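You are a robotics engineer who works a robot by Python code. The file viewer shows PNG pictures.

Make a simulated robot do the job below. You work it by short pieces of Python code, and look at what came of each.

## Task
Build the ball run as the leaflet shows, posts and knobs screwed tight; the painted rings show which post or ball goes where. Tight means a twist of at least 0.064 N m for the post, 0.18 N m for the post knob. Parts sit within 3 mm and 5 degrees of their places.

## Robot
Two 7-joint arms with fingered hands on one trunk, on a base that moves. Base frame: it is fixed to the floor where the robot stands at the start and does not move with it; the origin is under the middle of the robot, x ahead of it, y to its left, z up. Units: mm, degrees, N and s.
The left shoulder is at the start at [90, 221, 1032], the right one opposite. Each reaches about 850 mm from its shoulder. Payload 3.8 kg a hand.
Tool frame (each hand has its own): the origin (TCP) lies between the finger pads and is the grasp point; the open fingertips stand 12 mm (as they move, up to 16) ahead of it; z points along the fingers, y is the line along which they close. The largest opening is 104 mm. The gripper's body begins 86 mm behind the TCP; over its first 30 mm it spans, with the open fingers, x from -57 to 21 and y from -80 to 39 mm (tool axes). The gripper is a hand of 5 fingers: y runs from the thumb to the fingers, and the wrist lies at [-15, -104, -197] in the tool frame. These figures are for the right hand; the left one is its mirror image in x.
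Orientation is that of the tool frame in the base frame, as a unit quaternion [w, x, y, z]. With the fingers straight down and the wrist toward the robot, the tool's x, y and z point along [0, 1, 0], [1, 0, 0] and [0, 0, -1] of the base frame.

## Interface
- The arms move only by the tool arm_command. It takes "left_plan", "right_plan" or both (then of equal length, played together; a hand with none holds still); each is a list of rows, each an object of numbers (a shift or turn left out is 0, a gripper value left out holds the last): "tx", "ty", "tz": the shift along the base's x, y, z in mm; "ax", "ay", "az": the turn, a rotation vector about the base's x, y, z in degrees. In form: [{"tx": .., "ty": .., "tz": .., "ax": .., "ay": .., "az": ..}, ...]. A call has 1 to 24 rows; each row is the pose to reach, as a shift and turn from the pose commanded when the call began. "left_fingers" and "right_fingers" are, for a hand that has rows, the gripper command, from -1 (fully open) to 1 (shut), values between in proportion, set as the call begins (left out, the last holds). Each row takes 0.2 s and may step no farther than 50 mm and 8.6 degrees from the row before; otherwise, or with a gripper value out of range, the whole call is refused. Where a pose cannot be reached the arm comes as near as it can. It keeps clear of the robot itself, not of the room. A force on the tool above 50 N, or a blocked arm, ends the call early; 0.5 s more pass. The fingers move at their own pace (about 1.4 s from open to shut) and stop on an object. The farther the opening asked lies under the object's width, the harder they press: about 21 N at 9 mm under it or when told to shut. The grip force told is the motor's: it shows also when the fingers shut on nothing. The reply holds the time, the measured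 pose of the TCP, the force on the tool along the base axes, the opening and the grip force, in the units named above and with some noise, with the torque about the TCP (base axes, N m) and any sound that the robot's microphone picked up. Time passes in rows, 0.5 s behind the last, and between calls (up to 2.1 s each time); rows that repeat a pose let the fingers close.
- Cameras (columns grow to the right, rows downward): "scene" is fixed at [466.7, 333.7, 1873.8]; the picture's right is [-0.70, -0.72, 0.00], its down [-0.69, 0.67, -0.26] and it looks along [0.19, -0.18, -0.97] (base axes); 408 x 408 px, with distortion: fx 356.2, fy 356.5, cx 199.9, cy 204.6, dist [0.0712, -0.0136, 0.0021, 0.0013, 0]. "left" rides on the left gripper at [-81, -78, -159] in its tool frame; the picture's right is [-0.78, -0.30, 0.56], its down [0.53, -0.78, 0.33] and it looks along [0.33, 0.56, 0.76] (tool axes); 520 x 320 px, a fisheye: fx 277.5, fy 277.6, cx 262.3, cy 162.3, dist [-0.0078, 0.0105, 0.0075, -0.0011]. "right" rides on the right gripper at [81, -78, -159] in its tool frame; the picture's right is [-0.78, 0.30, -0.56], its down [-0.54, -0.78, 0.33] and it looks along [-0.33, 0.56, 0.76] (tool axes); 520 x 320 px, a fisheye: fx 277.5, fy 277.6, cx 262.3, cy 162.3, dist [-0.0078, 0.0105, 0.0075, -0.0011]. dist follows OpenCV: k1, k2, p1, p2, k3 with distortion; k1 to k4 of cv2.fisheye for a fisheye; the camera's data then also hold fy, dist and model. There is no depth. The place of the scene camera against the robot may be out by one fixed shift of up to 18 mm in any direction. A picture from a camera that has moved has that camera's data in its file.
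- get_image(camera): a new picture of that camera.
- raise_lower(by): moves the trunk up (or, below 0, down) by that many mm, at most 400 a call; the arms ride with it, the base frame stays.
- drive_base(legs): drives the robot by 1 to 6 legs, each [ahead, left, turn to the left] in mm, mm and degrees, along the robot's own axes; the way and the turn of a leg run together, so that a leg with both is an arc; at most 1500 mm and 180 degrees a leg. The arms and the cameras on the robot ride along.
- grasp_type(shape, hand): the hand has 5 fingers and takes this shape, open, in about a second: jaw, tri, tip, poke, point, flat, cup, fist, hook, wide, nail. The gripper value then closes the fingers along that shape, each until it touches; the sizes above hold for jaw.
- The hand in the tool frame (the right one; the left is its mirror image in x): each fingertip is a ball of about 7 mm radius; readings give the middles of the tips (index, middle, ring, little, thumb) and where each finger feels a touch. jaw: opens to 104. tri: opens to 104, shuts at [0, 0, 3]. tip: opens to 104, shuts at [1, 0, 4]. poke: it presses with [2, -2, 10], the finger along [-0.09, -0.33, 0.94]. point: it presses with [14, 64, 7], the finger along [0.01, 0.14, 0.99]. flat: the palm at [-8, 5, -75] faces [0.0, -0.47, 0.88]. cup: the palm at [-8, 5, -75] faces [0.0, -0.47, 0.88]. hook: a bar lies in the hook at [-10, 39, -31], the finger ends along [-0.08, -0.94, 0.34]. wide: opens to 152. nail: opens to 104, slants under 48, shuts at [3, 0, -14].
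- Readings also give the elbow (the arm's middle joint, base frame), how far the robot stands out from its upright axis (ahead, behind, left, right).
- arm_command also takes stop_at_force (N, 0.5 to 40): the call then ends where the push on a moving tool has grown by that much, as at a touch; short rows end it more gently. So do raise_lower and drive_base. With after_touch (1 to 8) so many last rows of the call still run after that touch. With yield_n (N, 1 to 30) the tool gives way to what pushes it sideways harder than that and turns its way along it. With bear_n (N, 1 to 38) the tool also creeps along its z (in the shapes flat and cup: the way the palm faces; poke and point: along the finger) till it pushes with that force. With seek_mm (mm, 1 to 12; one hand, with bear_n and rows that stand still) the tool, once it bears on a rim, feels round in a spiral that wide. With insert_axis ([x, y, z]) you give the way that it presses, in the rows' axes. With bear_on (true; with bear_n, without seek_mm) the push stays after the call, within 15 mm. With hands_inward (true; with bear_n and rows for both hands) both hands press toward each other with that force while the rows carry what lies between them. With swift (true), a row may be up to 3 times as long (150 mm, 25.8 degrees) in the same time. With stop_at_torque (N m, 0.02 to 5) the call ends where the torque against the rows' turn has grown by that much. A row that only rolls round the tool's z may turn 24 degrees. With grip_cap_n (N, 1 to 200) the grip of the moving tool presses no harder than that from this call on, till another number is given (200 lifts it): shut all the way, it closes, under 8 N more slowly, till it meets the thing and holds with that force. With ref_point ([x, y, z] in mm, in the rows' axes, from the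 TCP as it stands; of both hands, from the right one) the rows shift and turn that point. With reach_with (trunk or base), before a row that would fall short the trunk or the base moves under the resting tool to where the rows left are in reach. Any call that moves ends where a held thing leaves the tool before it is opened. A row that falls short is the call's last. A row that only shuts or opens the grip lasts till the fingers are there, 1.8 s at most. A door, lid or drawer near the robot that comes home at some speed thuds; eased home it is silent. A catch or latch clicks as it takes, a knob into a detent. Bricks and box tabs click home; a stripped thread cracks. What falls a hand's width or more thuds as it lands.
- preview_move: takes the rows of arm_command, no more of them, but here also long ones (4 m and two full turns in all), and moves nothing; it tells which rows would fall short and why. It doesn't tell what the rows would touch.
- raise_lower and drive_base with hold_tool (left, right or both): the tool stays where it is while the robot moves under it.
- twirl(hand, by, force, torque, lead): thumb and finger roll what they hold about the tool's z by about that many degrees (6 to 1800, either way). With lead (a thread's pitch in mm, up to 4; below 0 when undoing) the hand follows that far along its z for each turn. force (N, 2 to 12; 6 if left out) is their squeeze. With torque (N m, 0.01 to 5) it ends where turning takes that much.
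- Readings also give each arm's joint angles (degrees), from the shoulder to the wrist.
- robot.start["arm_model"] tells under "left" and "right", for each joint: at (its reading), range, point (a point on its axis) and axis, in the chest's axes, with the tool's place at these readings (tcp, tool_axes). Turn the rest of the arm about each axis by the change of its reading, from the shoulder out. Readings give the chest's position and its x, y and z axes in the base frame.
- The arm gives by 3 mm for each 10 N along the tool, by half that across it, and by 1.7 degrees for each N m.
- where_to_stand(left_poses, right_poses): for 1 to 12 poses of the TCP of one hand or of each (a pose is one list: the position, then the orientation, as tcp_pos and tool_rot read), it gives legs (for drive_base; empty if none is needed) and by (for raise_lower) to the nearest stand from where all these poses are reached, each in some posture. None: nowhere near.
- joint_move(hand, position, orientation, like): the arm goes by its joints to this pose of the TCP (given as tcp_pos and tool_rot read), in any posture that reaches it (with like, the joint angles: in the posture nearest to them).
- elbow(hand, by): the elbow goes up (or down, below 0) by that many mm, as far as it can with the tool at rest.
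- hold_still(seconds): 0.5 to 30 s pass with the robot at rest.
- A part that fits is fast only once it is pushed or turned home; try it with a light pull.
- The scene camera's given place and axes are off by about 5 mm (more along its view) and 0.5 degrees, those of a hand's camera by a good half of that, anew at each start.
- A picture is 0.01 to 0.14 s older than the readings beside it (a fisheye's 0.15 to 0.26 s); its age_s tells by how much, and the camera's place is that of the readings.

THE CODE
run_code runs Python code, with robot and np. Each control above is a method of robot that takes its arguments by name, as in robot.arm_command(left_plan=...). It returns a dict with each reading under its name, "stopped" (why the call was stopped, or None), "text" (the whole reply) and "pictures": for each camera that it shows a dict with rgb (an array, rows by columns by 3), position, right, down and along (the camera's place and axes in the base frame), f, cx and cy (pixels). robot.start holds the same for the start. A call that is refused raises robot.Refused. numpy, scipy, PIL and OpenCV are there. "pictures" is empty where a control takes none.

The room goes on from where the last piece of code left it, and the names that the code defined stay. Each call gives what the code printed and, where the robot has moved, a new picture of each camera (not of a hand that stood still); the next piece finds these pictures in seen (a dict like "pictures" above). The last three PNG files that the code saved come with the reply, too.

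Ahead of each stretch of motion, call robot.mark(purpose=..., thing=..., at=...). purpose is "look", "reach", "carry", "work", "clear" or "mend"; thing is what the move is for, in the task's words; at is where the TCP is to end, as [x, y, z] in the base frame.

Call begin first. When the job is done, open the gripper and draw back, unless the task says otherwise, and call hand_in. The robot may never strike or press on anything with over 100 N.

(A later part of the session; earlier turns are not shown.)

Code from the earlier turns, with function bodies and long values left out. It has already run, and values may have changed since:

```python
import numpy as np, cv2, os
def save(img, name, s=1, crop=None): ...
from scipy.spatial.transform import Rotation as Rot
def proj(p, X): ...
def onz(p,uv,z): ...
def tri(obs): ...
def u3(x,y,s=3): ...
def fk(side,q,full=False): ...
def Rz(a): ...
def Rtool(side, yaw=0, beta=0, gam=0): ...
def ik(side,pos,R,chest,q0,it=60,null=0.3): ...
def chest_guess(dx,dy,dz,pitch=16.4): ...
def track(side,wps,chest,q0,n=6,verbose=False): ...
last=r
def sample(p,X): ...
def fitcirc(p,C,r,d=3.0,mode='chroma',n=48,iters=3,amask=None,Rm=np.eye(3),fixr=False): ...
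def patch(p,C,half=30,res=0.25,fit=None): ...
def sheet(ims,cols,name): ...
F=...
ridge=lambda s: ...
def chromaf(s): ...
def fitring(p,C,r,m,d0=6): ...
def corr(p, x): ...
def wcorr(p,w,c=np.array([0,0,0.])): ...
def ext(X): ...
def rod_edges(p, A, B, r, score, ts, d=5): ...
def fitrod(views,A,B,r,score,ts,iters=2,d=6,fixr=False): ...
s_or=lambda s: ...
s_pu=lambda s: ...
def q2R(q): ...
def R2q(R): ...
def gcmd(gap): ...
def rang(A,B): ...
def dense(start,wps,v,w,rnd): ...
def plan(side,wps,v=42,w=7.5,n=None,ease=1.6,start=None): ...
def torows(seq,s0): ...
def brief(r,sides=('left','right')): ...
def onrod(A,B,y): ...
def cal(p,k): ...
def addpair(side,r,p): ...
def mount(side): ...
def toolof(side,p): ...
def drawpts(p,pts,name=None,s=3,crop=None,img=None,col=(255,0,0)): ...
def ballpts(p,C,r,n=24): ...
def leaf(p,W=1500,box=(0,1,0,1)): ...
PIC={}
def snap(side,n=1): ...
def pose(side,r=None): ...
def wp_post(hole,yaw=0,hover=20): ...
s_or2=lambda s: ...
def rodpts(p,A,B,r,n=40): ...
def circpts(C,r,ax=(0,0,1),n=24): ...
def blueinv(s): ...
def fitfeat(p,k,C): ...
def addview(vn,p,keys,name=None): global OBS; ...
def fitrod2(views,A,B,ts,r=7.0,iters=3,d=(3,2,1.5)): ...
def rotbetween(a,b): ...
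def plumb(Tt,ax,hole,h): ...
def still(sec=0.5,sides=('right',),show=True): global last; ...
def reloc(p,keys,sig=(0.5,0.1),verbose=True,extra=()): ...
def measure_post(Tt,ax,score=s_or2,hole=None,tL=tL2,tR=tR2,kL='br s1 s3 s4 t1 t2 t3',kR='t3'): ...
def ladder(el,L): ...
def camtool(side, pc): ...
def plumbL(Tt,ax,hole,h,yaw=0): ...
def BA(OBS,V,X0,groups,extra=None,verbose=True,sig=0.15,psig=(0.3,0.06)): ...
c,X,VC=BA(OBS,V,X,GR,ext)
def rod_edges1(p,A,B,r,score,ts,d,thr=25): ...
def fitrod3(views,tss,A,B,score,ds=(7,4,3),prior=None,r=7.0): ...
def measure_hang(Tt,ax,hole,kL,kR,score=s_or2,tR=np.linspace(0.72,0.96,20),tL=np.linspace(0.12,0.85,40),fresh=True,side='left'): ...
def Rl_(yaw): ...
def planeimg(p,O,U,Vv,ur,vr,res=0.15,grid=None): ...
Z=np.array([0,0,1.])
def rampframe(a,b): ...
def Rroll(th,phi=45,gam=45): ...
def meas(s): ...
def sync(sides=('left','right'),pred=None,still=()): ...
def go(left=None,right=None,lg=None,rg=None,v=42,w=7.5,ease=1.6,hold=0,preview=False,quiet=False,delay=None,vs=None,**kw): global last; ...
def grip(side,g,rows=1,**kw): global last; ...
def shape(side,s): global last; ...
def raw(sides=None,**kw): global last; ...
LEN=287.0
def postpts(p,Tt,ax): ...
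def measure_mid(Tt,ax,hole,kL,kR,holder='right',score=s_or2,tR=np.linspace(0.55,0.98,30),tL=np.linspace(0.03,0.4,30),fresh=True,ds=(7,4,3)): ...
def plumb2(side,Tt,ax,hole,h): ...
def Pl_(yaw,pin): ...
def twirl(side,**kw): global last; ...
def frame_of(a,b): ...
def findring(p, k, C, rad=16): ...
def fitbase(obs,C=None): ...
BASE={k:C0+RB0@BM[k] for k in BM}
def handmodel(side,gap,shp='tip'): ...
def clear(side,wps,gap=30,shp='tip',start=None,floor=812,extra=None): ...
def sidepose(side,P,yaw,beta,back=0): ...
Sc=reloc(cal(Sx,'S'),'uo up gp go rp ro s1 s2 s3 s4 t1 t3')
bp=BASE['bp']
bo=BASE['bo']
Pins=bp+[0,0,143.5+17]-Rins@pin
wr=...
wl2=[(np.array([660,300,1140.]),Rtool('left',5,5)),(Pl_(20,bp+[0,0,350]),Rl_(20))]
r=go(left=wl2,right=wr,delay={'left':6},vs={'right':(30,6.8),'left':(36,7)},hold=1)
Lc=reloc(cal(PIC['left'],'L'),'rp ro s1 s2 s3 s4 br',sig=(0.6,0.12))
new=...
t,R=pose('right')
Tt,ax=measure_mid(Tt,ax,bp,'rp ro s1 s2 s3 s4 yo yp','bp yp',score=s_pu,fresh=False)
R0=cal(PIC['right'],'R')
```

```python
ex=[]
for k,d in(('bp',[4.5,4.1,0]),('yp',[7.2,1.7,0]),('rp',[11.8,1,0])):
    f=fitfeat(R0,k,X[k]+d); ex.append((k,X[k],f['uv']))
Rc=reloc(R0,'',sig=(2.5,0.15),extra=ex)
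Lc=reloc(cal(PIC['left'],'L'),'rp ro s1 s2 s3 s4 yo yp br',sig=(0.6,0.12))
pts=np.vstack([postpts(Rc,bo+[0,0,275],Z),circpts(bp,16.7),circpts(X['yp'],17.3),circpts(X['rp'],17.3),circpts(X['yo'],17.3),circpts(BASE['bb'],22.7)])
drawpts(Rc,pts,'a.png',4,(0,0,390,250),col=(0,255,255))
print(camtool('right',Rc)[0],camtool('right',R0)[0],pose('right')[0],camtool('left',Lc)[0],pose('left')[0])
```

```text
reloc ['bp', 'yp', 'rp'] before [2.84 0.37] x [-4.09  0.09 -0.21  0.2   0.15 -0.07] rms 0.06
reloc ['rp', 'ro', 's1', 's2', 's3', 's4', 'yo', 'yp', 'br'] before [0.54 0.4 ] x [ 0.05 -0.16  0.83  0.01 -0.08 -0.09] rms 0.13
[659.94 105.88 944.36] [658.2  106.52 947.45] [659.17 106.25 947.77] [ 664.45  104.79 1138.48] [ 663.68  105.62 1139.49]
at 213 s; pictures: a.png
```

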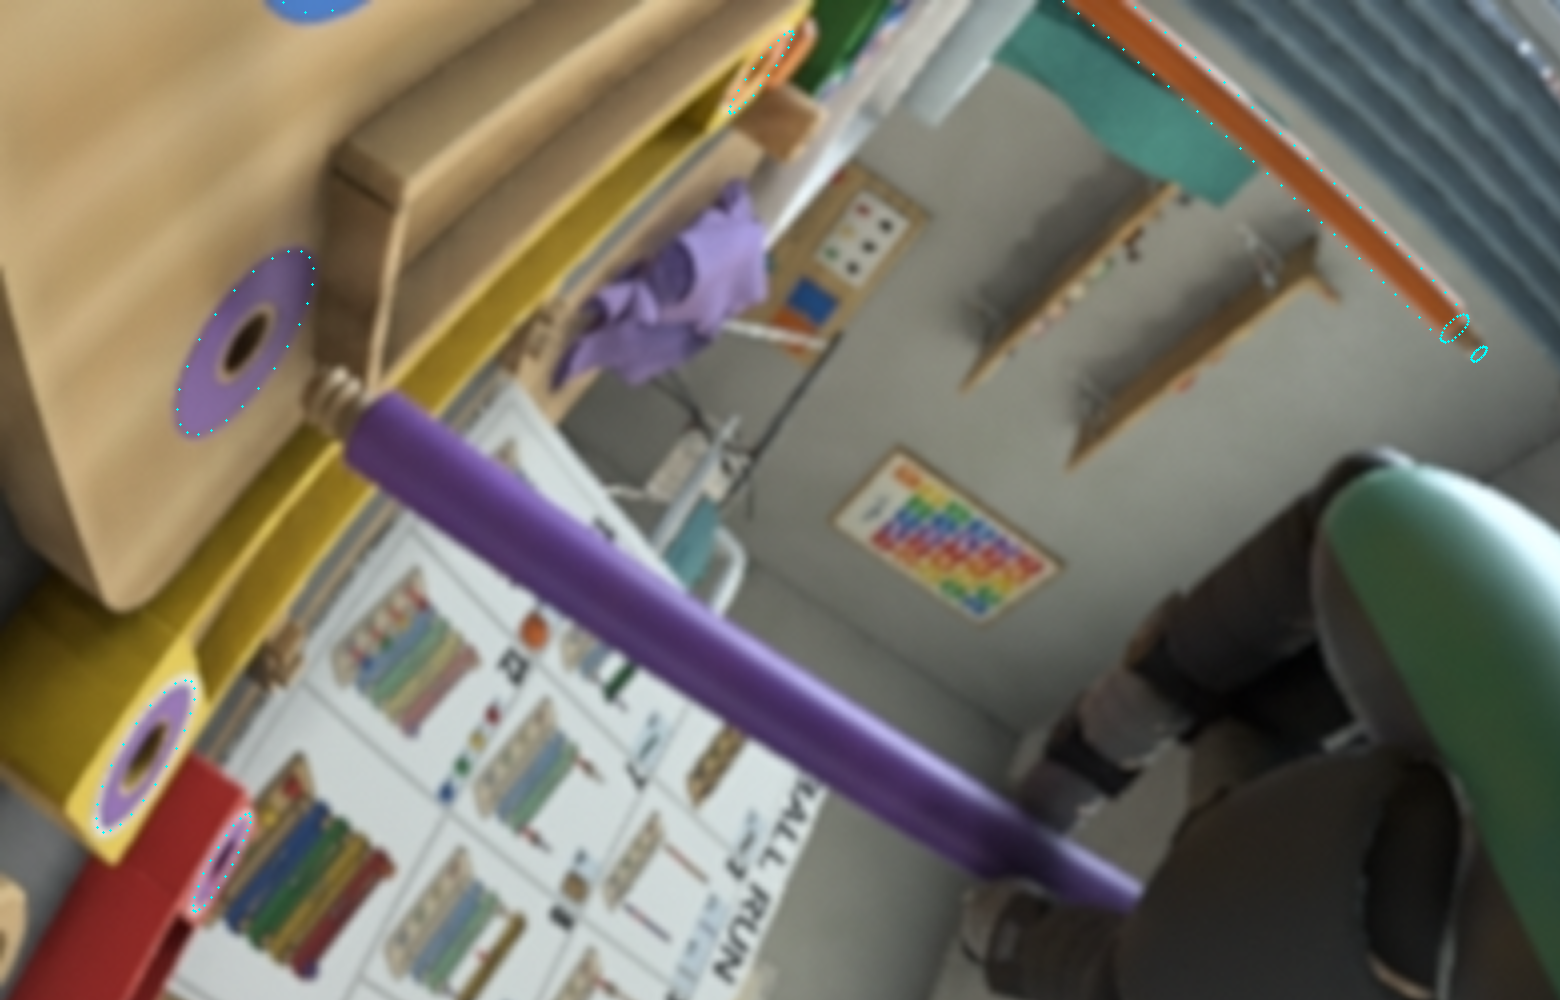

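```python
def fitpost(Lc,Rc,Tt,ax,hole,holder='right',score=s_pu,tR=np.linspace(0.55,0.98,30),tL=np.linspace(0.03,0.35,30),ds=(6,4,3),wp=0.3):
    t,R=camtool(holder,Rc if holder=='right' else Lc); tc=last[holder+'_touch']; pin=t+R@((np.array(tc[0])+np.array(tc[4]))/2)
    def pr(a,b):
        u=(b-a)/np.linalg.norm(b-a); return np.cross(pin-a,u)*wp
    A,B,rr,e,n=fitrod3([Lc,Rc],[tL,tR],Tt-ax*15,Tt-ax*275,score,ds=ds,prior=pr)
    ax=(A-B)/np.linalg.norm(A-B); Tt=A+ax*15
    print('top',Tt,'tip-hole',Tt-ax*LEN-hole,'lean',np.degrees(ax[:2]),rr,round(e,2),n,'pin off',pr(A,B)/wp)
    for p,nm in((Lc,'a.png'),(Rc,'b.png')):
        pts=np.vstack([postpts(p,Tt,ax),circpts(hole,16.7),circpts(hole,5.5)])
        uv=proj(p,pts if (p is Lc)!=(holder=='left') else np.vstack([circpts(hole,25),circpts(hole+[0,0,50],20)])); lo=np.maximum(uv.min(0)-12,0).astype(int); hi=np.minimum(uv.max(0)+12,[520,320]).astype(int)
        drawpts(p,pts,nm,int(np.clip(1200/max(hi-lo),3,12)),(lo[0],lo[1],hi[0],hi[1]),col=(0,255,255))
    return Tt,ax
t,R=camtool('right',Rc); Tt=t+R@[-143,-0.3,3.2]; ax=-R[:,0]
Tt,ax=fitpost(Lc,Rc,Tt,ax,bp)
```

```text
top [ 664.78  106.1  1087.39] tip-hole [ 0.74  1.32 13.14] lean [ 0.26 -0.16] [ 0.14 -0.1 ] 0.15 [60, 60] pin off [ 0.84 -0.92 -0.01]
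at 213 s; pictures: a.png, b.png
```

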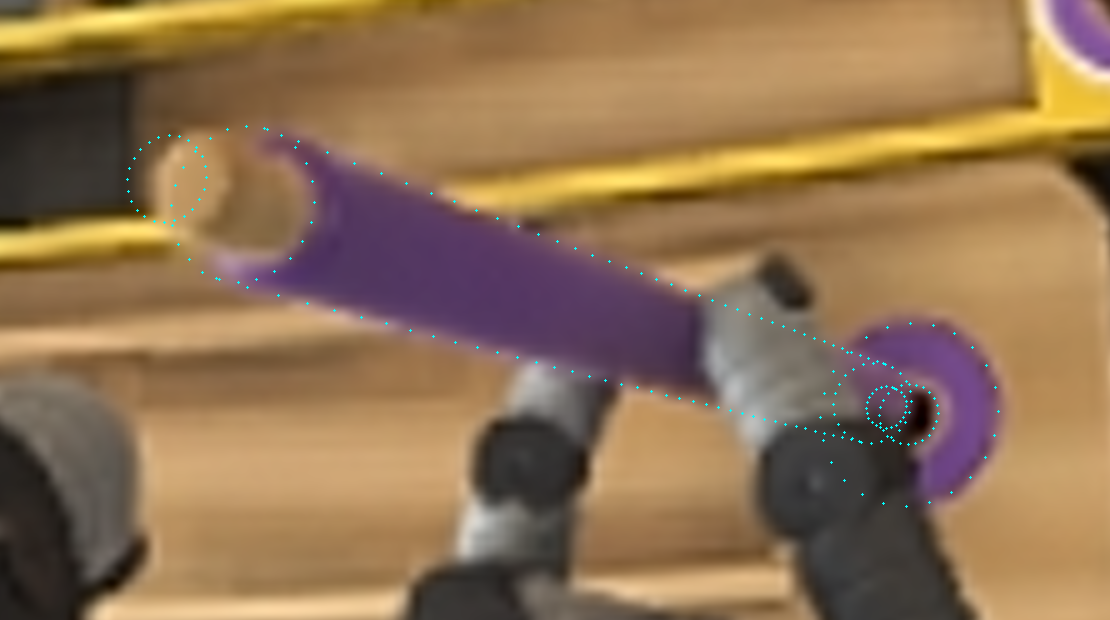

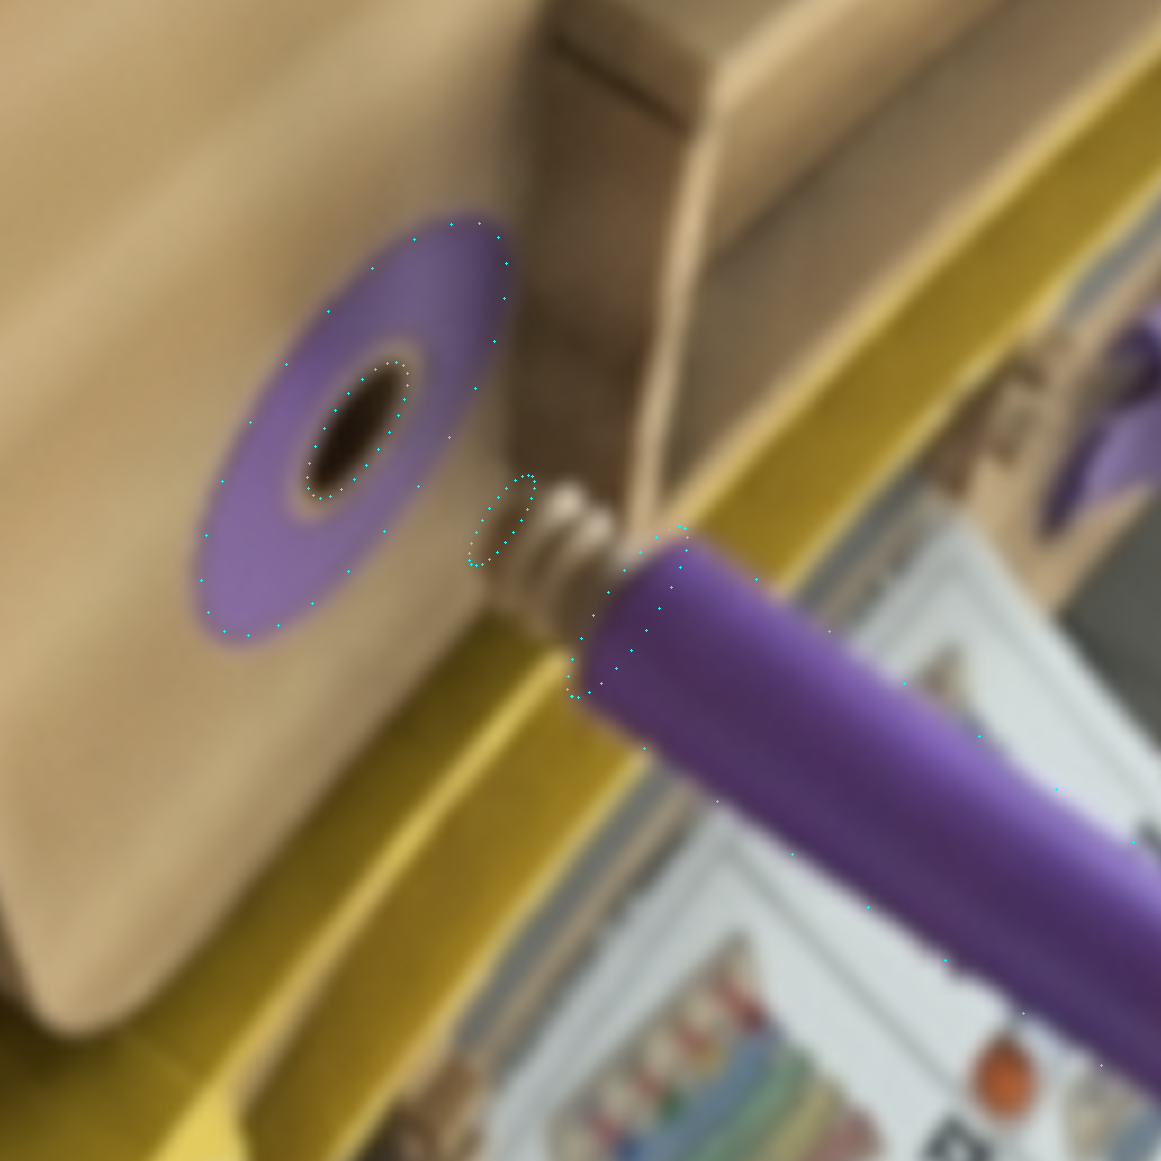

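```python
P1,R1=plumb2('right',Tt,ax,bp,5); P2,R2=plumb2('right',Tt,ax,bp,-8)
print(pose('right')[0],P1,P2)
robot.mark(purpose='carry',thing='purple post',at=[float(x) for x in P2+[0,0,4]])
t0=pose('right')[0]
r=go(right=[(P1,R1),(P2,R2)],v=3.5,stop_at_force=2,ease=1.0)
print('sank',pose('right')[0]-t0, r['right_fingertips'],r.get('right_touch'))
snap('left',3); snap('right',3)
R0=cal(PIC['right'],'R')
def ancR(R0,keys=(('bp',[4.5,4.1,0]),('yp',[7.2,1.7,0]),('rp',[11.8,1,0]))):
    ex=[]
    for k,d in keys:
        f=fitfeat(R0,k,X[k]+d)
        if f and f['res']<0.45: ex.append((k,X[k],f['uv']))
    return reloc(R0,'',sig=(2.5,0.15),extra=ex)
Rc=ancR(R0); Lc=reloc(cal(PIC['left'],'L'),'rp ro s1 s2 s3 s4 yo yp br',sig=(0.6,0.12))
Tt2,ax2=fitpost(Lc,Rc,bp+[0,0,LEN+13.1+(pose('right')[0]-t0)[2]],Z,bp,tR=np.linspace(0.55,0.95,30))
```

```text
[659.17 106.25 947.77] [657.75 105.33 939.62] [657.75 105.33 926.62]
stopped: stopped in row 8 (right hand): the force on the tool changed by as much as was asked; the commanded pose now lies on the row's line, as far along as the tool got | clock 214.7
  right [658.1, 104.6, 929.3] [0.708, 0.001, 0.706, 0.001] F [0.3, 0.3, -1.0] M [0.0, 0.0, 0.0] gap 8.7 grip 9.7 
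     q [99.0, 63.2, -121.6, 131.8, -51.8, -42.9, 35.4] elbow [360.4, -268.0, 1084.6]
   > right_touch: [[1.2, 6.5, 4.6], -, -, -, [0.1, -6.1, 3.1]]
   > right joints allow a turn about the tool's z of: [220.0, -180.0]
   > stopped in row 8 (right hand): the force on the tool changed by as much as was asked; the commanded pose now lies on the row's line, as far along as the tool got
  at right [657.41 104.93 929.8 ] err [-0.34 -0.4   3.19] [ 0.27  0.22 -0.03]
sank [ -1.76  -1.32 -17.97] [[1.1, 11.6, 3.2], [-8.0, -3.0, -59.2], [-24.8, -3.3, -64.6], [-36.9, -5.9, -70.1], [-0.3, -12.9, 3.3]] [[1.2, 6.5, 4.6], None, None, None, [0.1, -6.1, 3.1]]
reloc ['bp', 'yp'] before [2.59 1.04] x [-3.97 -0.89  0.91  0.15  0.15 -0.19] rms 0.12
reloc ['rp', 'ro', 's1', 's2', 's3', 's4', 'yo', 'yp', 'br'] before [0.58 0.36] x [-0.06 -0.16  0.8   0.01 -0.08 -0.08] rms 0.12
top [ 663.4   107.92 1069.38] tip-hole [-0.85 -0.43 -4.85] lean [0.31 0.56] [ 0.14 -0.15] 0.15 [60, 60] pin off [ 0.52  0.37 -0.01]
at 215 s; pictures: scene, right, a.png, b.png
```

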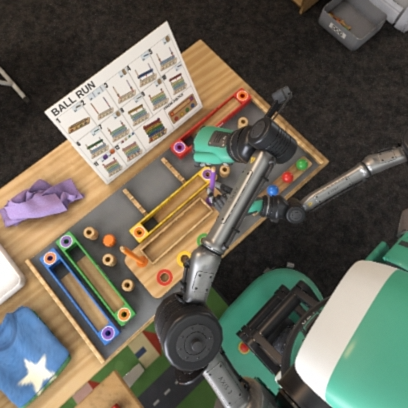

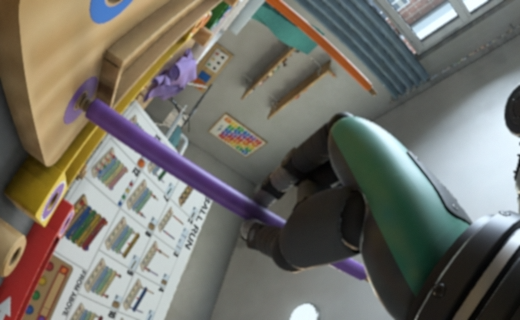

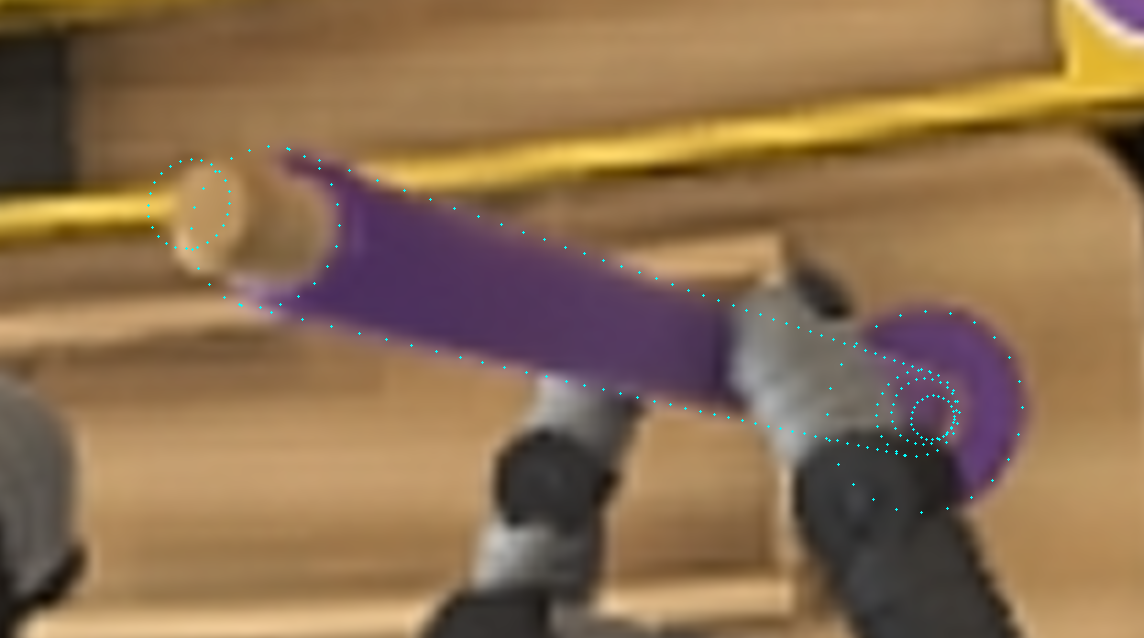

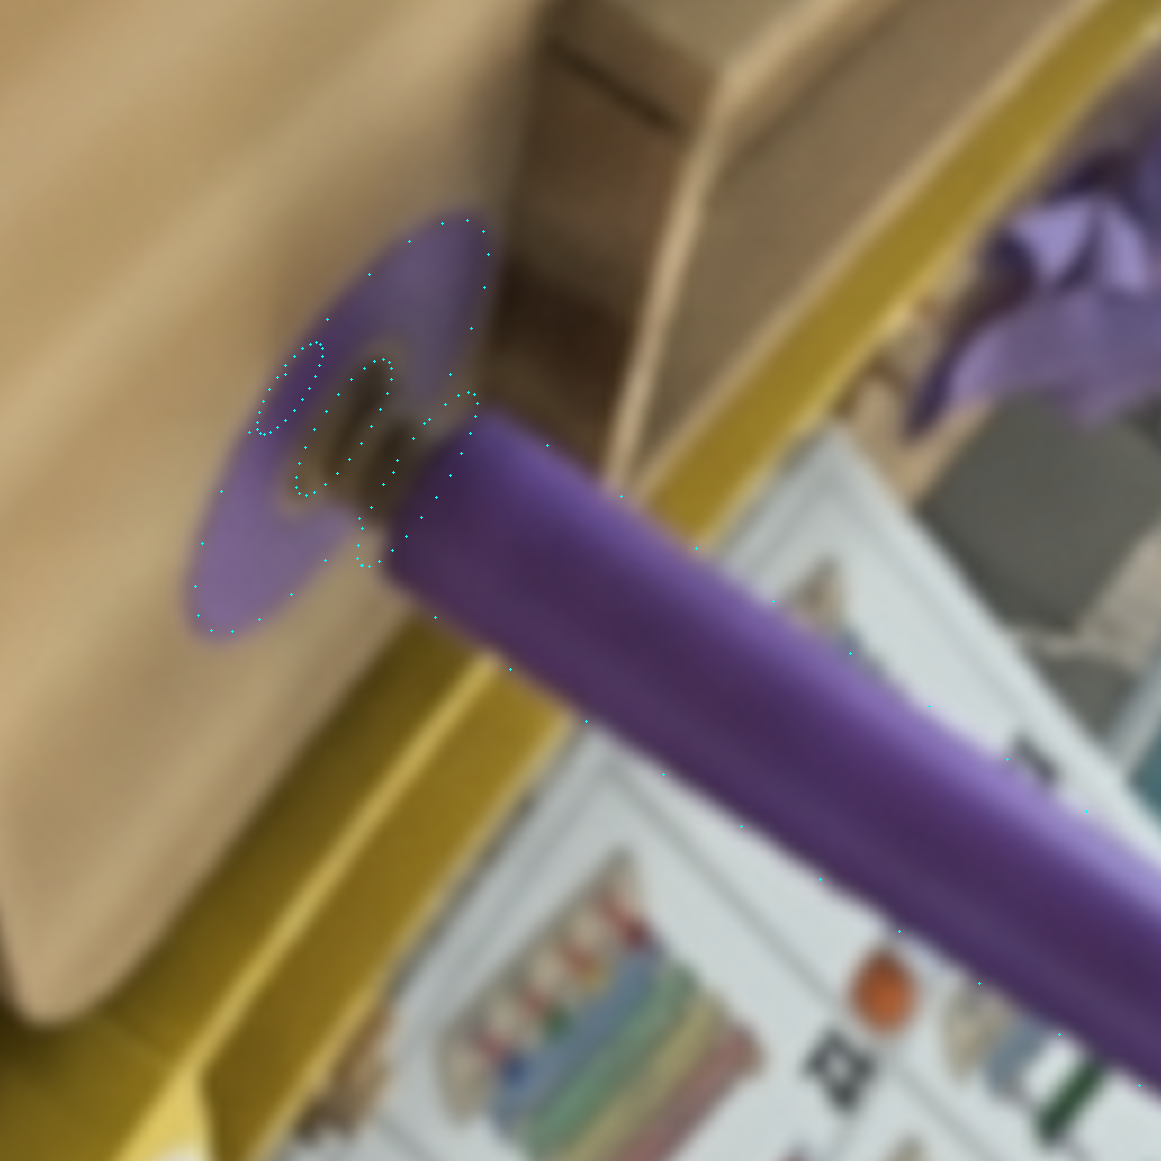

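```python
offL=camtool('left',Lc)[0]-pose('left')[0]; print(offL)
pin=np.array([662.6,106.2,1049.0])
PL=Pl_(25,pin)-offL*[1,1,0]
robot.mark(purpose='reach',thing='purple post',at=[float(x) for x in PL])
r=go(left=[(PL+[0,0,35],Rl_(25)),(PL,Rl_(25))],lg=gcmd(28),v=20,grip_cap_n=12,hold=1)
snap('left',2); save(PIC['left']['rgb'],'l.png',s=3,crop=(130,60,470,320))
Lc=reloc(cal(PIC['left'],'L'),'rp ro s1 s2 s3 s4 yo yp br',sig=(0.6,0.12)); print(camtool('left',Lc)[0])
```

```text
[ 0.82 -0.47 -0.92]
stopped: None | clock 216.3
  left [661.7, 108.6, 1050.9] [0.0, 0.536, 0.844, -0.002] F [0.2, 0.3, -0.6] M [0.0, -0.04, -0.01] gap 28.1 grip 0.0 
     q [123.8, 1.8, -92.1, 79.8, 76.8, -99.7, 99.3] elbow [473.2, 402.0, 1219.5]
   > right_touch: [[1.8, 7.0, 3.9], -, -, -, [1.0, -5.8, 3.1]]
   > left joints allow a turn about the tool's z of: [160.0, -50.0]
  at left [ 662.46  108.03 1051.37] err [-0.15  0.31 -0.63] [-0.07  0.05  0.08]
reloc ['rp', 's1', 's2', 's3', 'yo', 'yp', 'br'] before [0.24 0.99] x [-0.23 -0.72 -0.48  0.07 -0.07 -0.13] rms 0.15
[ 663.4   108.14 1051.4 ]
at 216 s; pictures: scene, left, l.png
```

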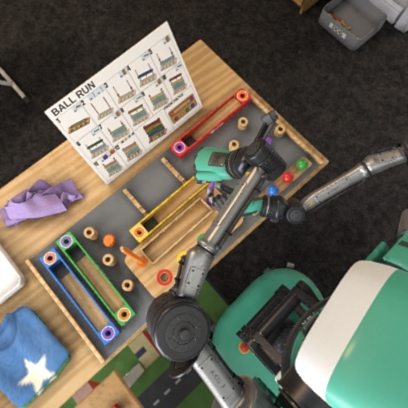

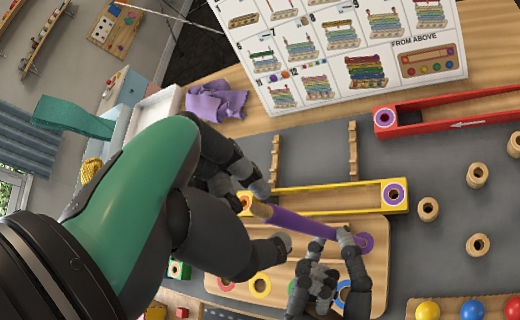

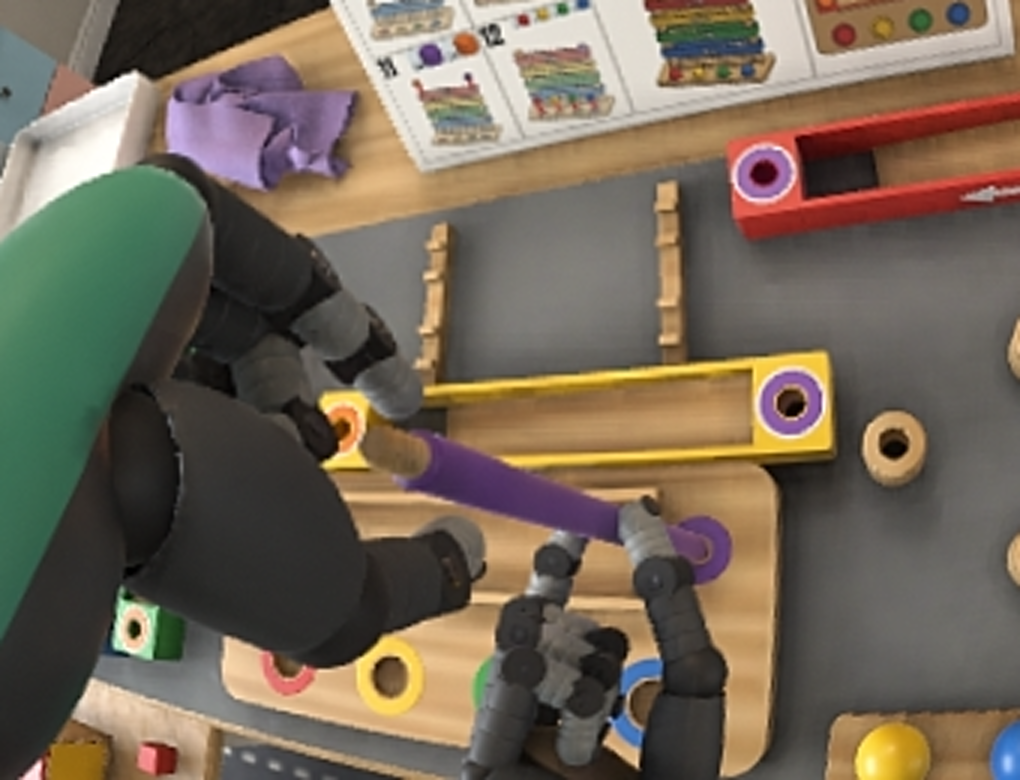

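```python
Tt3,ax3=fitpost(Lc,Rc,bp+[0,0,284.5],Z,bp,tR=np.linspace(0.55,0.95,30),tL=np.linspace(0.05,0.35,30))
t,R=camtool('left',Lc); Q=Tt3-ax3*23; print('pin in left tool',R.T@(Q-t))
```

```text
top [ 663.67  108.1  1071.75] tip-hole [-0.03  0.   -2.49] lean [0.2 0.5] [ 0.11 -0.13] 0.12 [60, 60] pin off [ 0.38 -0.44  0.  ]
pin in left tool [-0.3   0.06  2.65]
at 216 s; pictures: a.png, b.png
```

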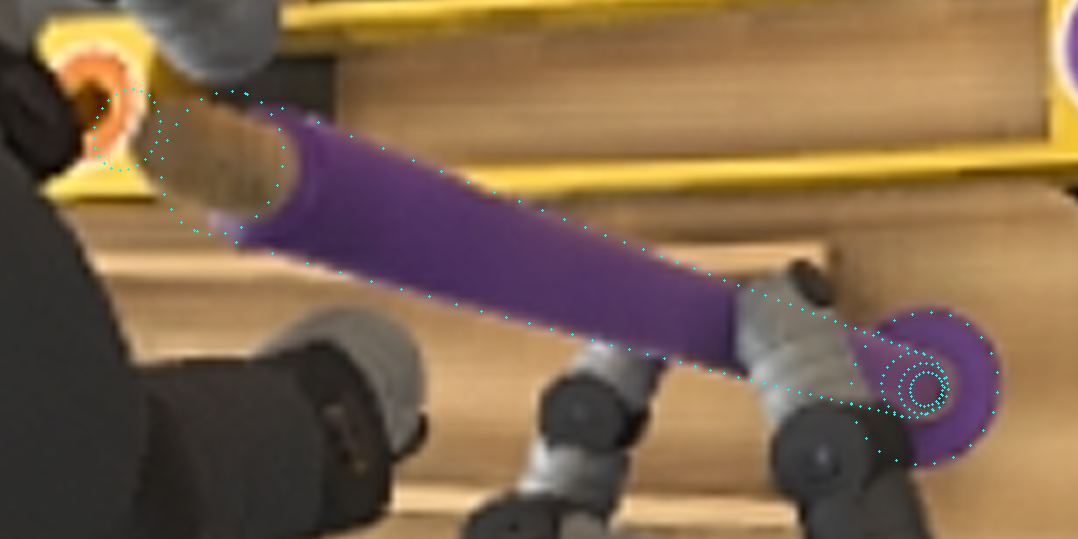

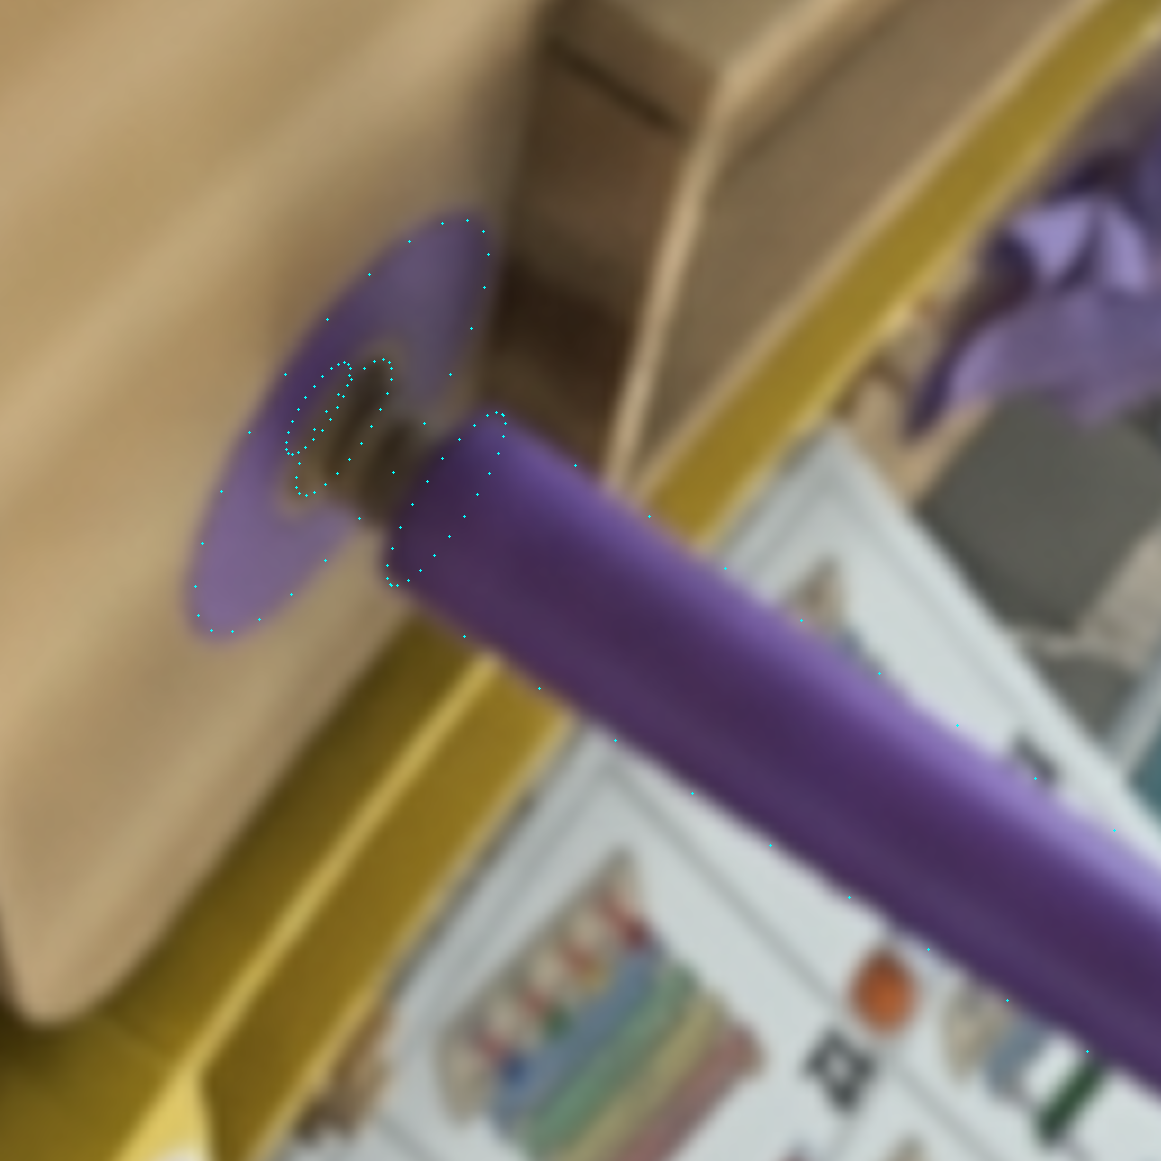

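```python
r=grip('left',1.0)
POSTS=['bo','bp']
c0,R0_=frame_of(BASE['bo'],BASE['bp'])
HP=c0+R0_@np.array([-62,0,0.]); print(HP)
t,R=pose('right'); Rh=Rtool('right',45,0,8)
mix=lambda A,B,f: Rot.from_matrix([A,B]).mean([1-f,f]).as_matrix()
wr=[(t+[-42,0,-6],mix(R,Rh,0.08)),(np.array([598,175,885.]),mix(R,Rh,0.6)),(HP+[-3,-4,42],Rh),(HP+[0,0,18],Rh)]
clear('right',wr[:1],gap=38); clear('right',wr[1:],gap=38,start=wr[0]); clear('right',wr[1:],gap=0,start=wr[0])
ch=(np.array(last['chest position']),np.array(last['chest axes']).T)
o=track('right',wr,ch,np.array(last['right_joint angles']),verbose=True)
go(right=wr,preview=True)
```

```text
stopped: None | clock 218.7
  left [661.6, 108.8, 1050.8] [0.0, 0.536, 0.844, -0.001] F [-0.6, 0.1, -0.5] M [-0.03, -0.03, 0.0] gap 10.4 grip 12.0 
     q [123.9, 1.8, -92.0, 79.9, 76.8, -99.7, 99.2] elbow [472.3, 403.5, 1220.0]
   > left_mean force: [-0.17, 0.53, 0.2]
   > left_touch: [[-1.7, 6.6, 4.2], -, -, -, [-0.8, -8.2, 2.6]]
   > right_mean force: [-0.33, 0.55, 2.02]
   > right_touch: [[2.1, 7.3, 4.1], -, -, -, [1.6, -6.3, 3.1]]
   > left joints allow a turn about the tool's z of: [160.0, -50.0]
   tips [[-1.1, 9.5, 3.9], [8.0, -3.4, -59.2], [25.6, -6.7, -64.7], [37.4, -6.1, -70.0], [0.2, -13.1, 3.9]]
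[605.46 247.56 787.25]
right bo: 222 mm at 0.00 part [  8.    46.67 -38.  ] | bp: 11 mm at 0.00 part [ 0. 26.  3.] | lowest z 815 part [  81.  -78. -159.] at [499.  27. 848.] | leaflet 309
right bo: 95 mm at 1.00 part [  8.    46.67 -38.  ] | bp: 35 mm at 0.00 part [ 0. 26.  3.] | lowest z 793 part [  0. -26.   3.] at [587. 229. 801.] | leaflet 287
right bo: 101 mm at 1.00 part [  8.    40.33 -38.  ] | bp: 29 mm at 0.00 part [0. 7. 3.] | lowest z 795 part [ 0. -7.  3.] at [601. 243. 803.] | leaflet 290
    right [616. 105. 924.]  [ 60.  70. -84. 140. -44. -38.  18.] 0.0 4 [ 298. -293. 1021.]
    right [598. 175. 885.]  [ 64.  48. -72. 136.  17. -64.  20.] 0.0 8 [ 378. -226.  979.]
    right [602. 244. 829.]  [ 62.  33. -68. 117.  38. -64.  32.] 0.0 27 [ 410. -164.  951.]
    right [605. 248. 805.]  [ 60.  32. -69. 114.  35. -61.  32.] 0.0 30 [ 405. -159.  941.]
16 rows; every row is in reach
at 219 s; pictures: scene, left
```

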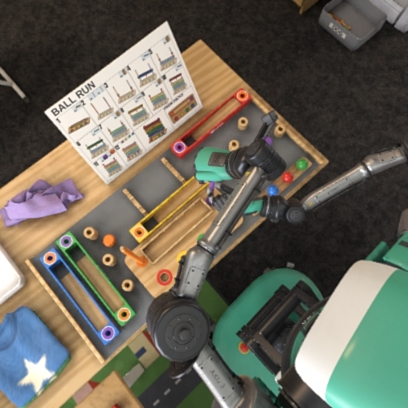

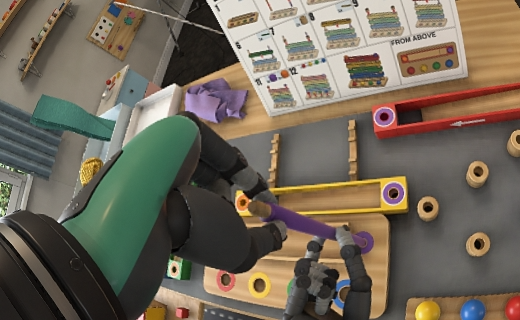

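```python
robot.mark(purpose='reach',thing='base (hold it down)',at=[float(x) for x in HP+[0,0,10]])
t,R=pose('right')
w1=[wr[0],(0.5*(wr[0][0]+wr[1][0])+[-3,0,0],mix(R,Rh,0.33))]
r=go(right=w1,rg=gcmd(38),delay={'right':3},v=30,quiet=True); print(r['stopped'],r['left_force'])
if not r['stopped']:
    r=go(right=wr[1:],rg=gcmd(2),v=36,hold=1)
snap('right',2); save(PIC['right']['rgb'],'r.png',s=2)
```

```text
None [0.2, -0.6, 0.3]
stopped: None | clock 225.3
  right [605.7, 247.4, 804.2] [0.029, 0.379, 0.923, 0.064] F [0.7, -0.3, 0.4] M [0.0, -0.01, 0.0] gap 0.0 grip 10.4 
     q [91.7, 34.1, -101.9, 114.1, 39.5, -46.1, 55.2] elbow [455.9, -160.9, 1060.4]
   > left_touch: [[-2.1, 5.8, 4.2], -, -, -, [-0.7, -7.7, 1.4]]
   > right joints allow a turn about the tool's z of: [130.0, -20.0]
  at right [605.65 247.67 804.97] err [ 0.2   0.11 -0.28] [-0.1  -0.12  0.16]
at 227 s; pictures: scene, right, r.png
```

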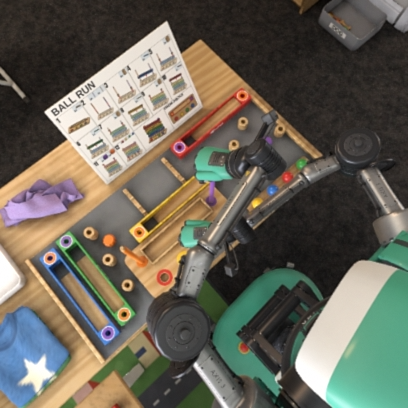

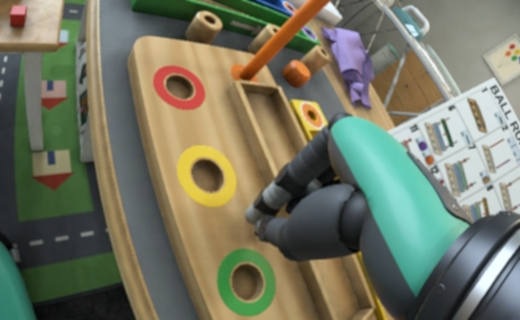

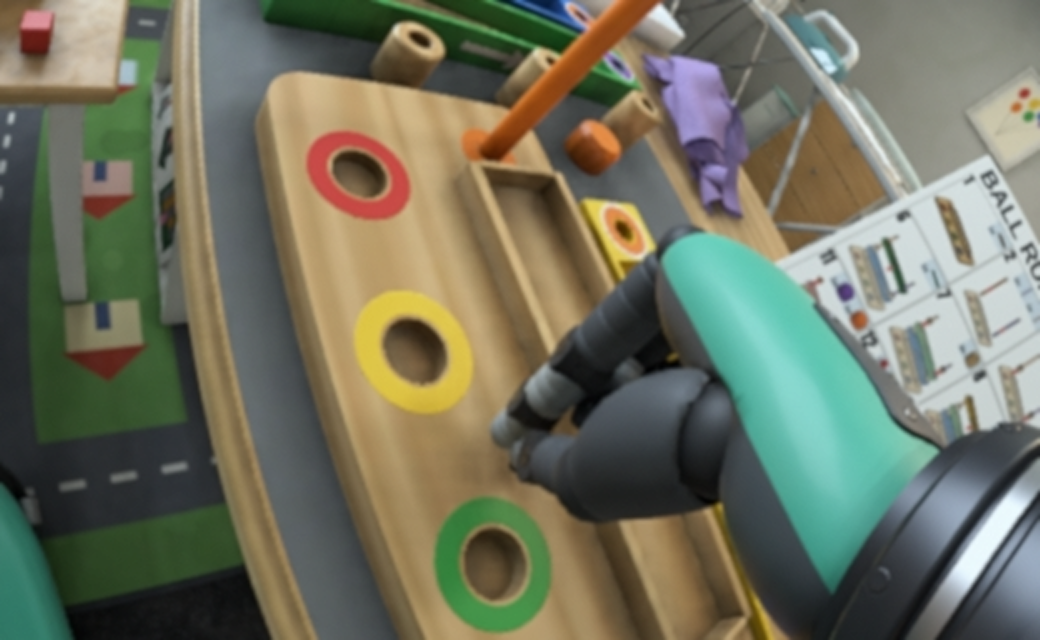

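```python
robot.mark(purpose='work',thing='base (hold it down)',at=[float(x) for x in HP+[0,0,7]])
r=raw(right_plan=[dict(tz=-3*i) for i in range(1,6)]+[dict(tz=-2),dict(tz=-4),dict(tz=-4)],stop_at_force=3,after_touch=3)
print(r['right_fingertips'])
snap('left',3); Lc=reloc(cal(PIC['left'],'L'),'rp ro s1 s2 s3 s4 yo yp',sig=(0.6,0.12)); t,R=camtool('left',Lc); print(t,pose('left')[0])
f=findring(Lc,'bb',BASE['bb']); print(f['C']-BASE['bb'])
save(PIC['left']['rgb'],'l.png',s=4,crop=(200,140,440,320))
```

```text
stopped: None | clock 230.5
  right [605.8, 247.4, 812.4] [0.029, 0.379, 0.923, 0.064] F [-0.5, 0.1, -0.7] M [0.01, 0.03, 0.0] gap 0.0 grip 9.7 
     q [92.4, 34.6, -101.1, 114.8, 40.9, -46.8, 54.5] elbow [458.3, -160.9, 1061.9]
   > left_touch: [[-1.5, 6.1, 4.0], -, -, -, [-2.2, -8.4, 3.1]]
   > right joints allow a turn about the tool's z of: [130.0, -20.0]
   > a touch in row 3; it went on from row 6
  at right [606.08 247.57 812.79]
[[1.5, -1.4, 2.9], [-7.8, -3.7, -48.2], [-24.8, -7.1, -55.7], [-36.3, -8.6, -62.2], [-7.1, -4.9, 1.7]]
reloc ['rp', 's1', 's2', 's3', 'yo', 'yp'] before [-0.06  0.19] x [ 0.14 -0.06  0.27 -0.01  0.   -0.08] rms 0.08
[ 663.31  107.7  1050.28] [ 662.45  107.85 1051.04]
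[0.31 0.09 0.  ]
at 233 s; pictures: scene, right, l.png
```

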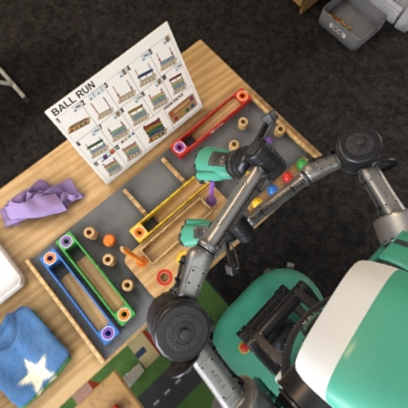

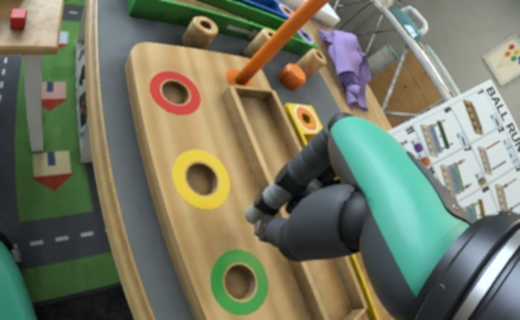

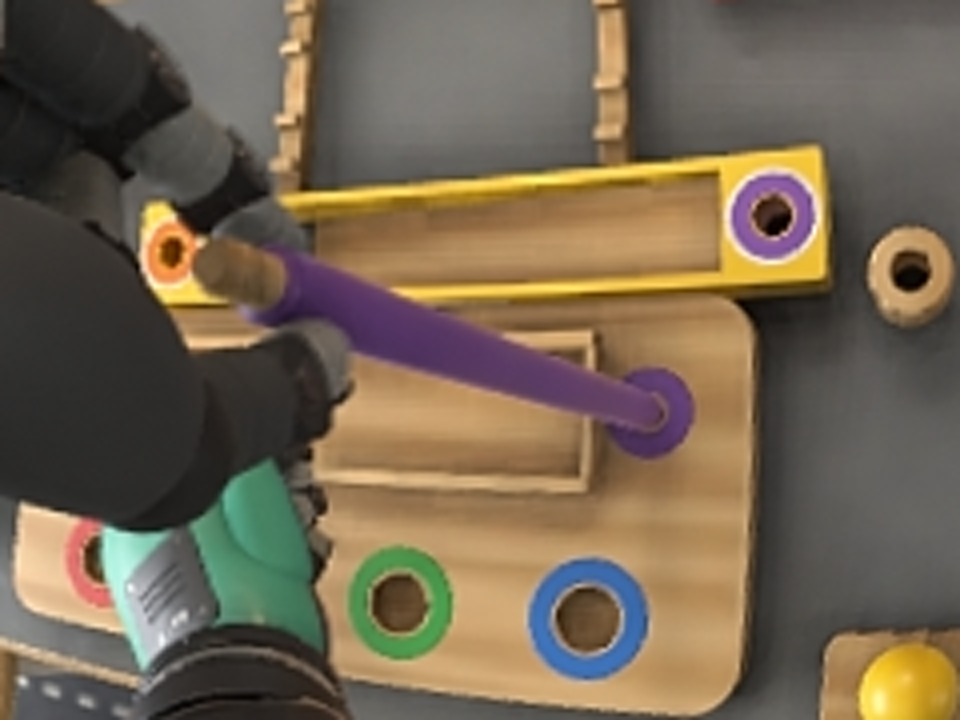

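```python
r=raw(right_plan=[dict(tz=-7),dict(tz=-12),dict(tz=-15),dict(tz=-15),dict(tz=-15)])
print(r['right_fingertips'])
```

```text
stopped: None | clock 235.9
  right [605.9, 247.1, 799.8] [0.03, 0.378, 0.923, 0.064] F [-1.8, -1.5, 7.8] M [-0.08, 0.02, -0.01] gap 0.0 grip 10.2 
     q [90.6, 34.5, -101.4, 114.1, 38.8, -46.1, 54.8] elbow [457.9, -161.0, 1056.2]
   > left_mean force: [-0.11, -0.18, -0.26]
   > left_touch: [[-0.6, 5.9, 4.0], -, -, -, [-2.2, -7.2, 2.9]]
   > right_mean force: [-1.08, -1.6, 7.44]
   > right_touch: [-, -, -, -, [-4.9, -4.9, 7.3]]
   > right joints allow a turn about the tool's z of: [130.0, -20.0]
  at right [605.08 246.21 800.71]
[[1.7, 0.4, 2.7], [-7.8, -3.7, -48.2], [-24.8, -7.1, -55.7], [-36.3, -8.6, -62.2], [-7.0, -4.5, 1.7]]
at 237 s; pictures: scene, right
```

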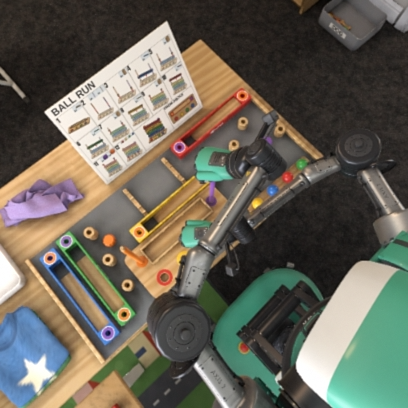

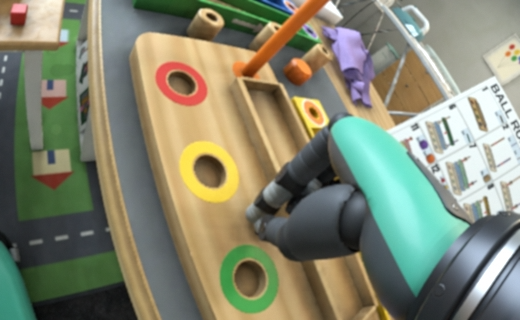

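```python
t,R=camtool('left',Lc); pinT=np.array([-1.2,-0.8,3.0]); pinW=t+R@pinT; d=bp-pinW; print(pinW,d)
robot.mark(purpose='work',thing='purple post',at=[float(x) for x in pose('left')[0]+[d[0],d[1],-1]])
r=raw(left_plan=[dict(tx=float(d[0]),ty=float(d[1]))]*2,right_plan=[dict(tz=-2.0)]*2)
rp_=[float(x) for x in R@pinT*[1,1,0]]
z0=pose('left')[0][2]
rows=[dict(az=-a) for a in np.linspace(0,140,11)[1:]]
r=raw(left_plan=[dict(tx=0)]*2+rows,bear_n=2.5,ref_point=rp_)
print(pose('left')[0][2]-z0, r['left_fingertips'])
snap('left',3); save(PIC['left']['rgb'],'l.png',s=3)
```

```text
[ 663.08  106.27 1047.29] [  -0.37   -0.7  -260.03]
stopped: None | clock 238.5
  left [661.1, 107.7, 1050.7] [0.001, 0.536, 0.844, -0.001] F [-0.6, -0.2, 0.2] M [0.02, -0.02, 0.03] gap 9.1 grip 8.6 
     q [123.7, 1.7, -92.1, 79.8, 76.7, -99.7, 99.3] elbow [470.9, 403.7, 1220.0]
  right [603.8, 246.5, 800.7] [0.031, 0.378, 0.923, 0.064] F [-0.9, -1.2, 10.2] M [-0.1, -0.02, -0.01] gap 0.0 grip 10.2 
     q [90.5, 34.5, -101.4, 114.2, 38.4, -46.2, 54.9] elbow [457.5, -162.5, 1055.5]
   > left_touch: [[-0.3, 5.5, 3.8], -, -, -, [-1.3, -8.4, 2.7]]
   > right_touch: [-, -, -, -, [-3.9, -5.0, 7.6]]
   > left joints allow a turn about the tool's z of: [160.0, -50.0]
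   > right joints allow a turn about the tool's z of: [130.0, -20.0]
  at left [ 661.18  107.45 1050.89]
  at right [604.06 246.65 800.55]
stopped: None | clock 242.5
  left [662.6, 103.8, 1047.5] [0.003, 0.976, -0.216, 0.003] F [4.4, -2.3, 2.2] M [-0.02, -0.01, -0.01] gap 9.2 grip 12.7 
     q [103.4, 2.9, -65.6, 52.1, 111.0, -93.5, -60.6] elbow [493.5, 411.2, 1133.1]
   > left_touch: [[-1.8, 5.1, 3.8], -, -, -, [-1.0, -8.2, 2.2]]
   > right_touch: [-, -, -, -, [-4.1, -5.0, 8.3]]
   > left joints allow a turn about the tool's z of: [20.0, -180.0]
  at left [ 661.75  104.48 1047.32]
-3.5741315332961676 [[-2.8, 9.5, 3.9], [7.6, -3.2, -58.5], [24.7, -3.6, -64.8], [37.4, -6.1, -70.0], [1.5, -11.8, 1.6]]
at 245 s; pictures: scene, left, l.png
```

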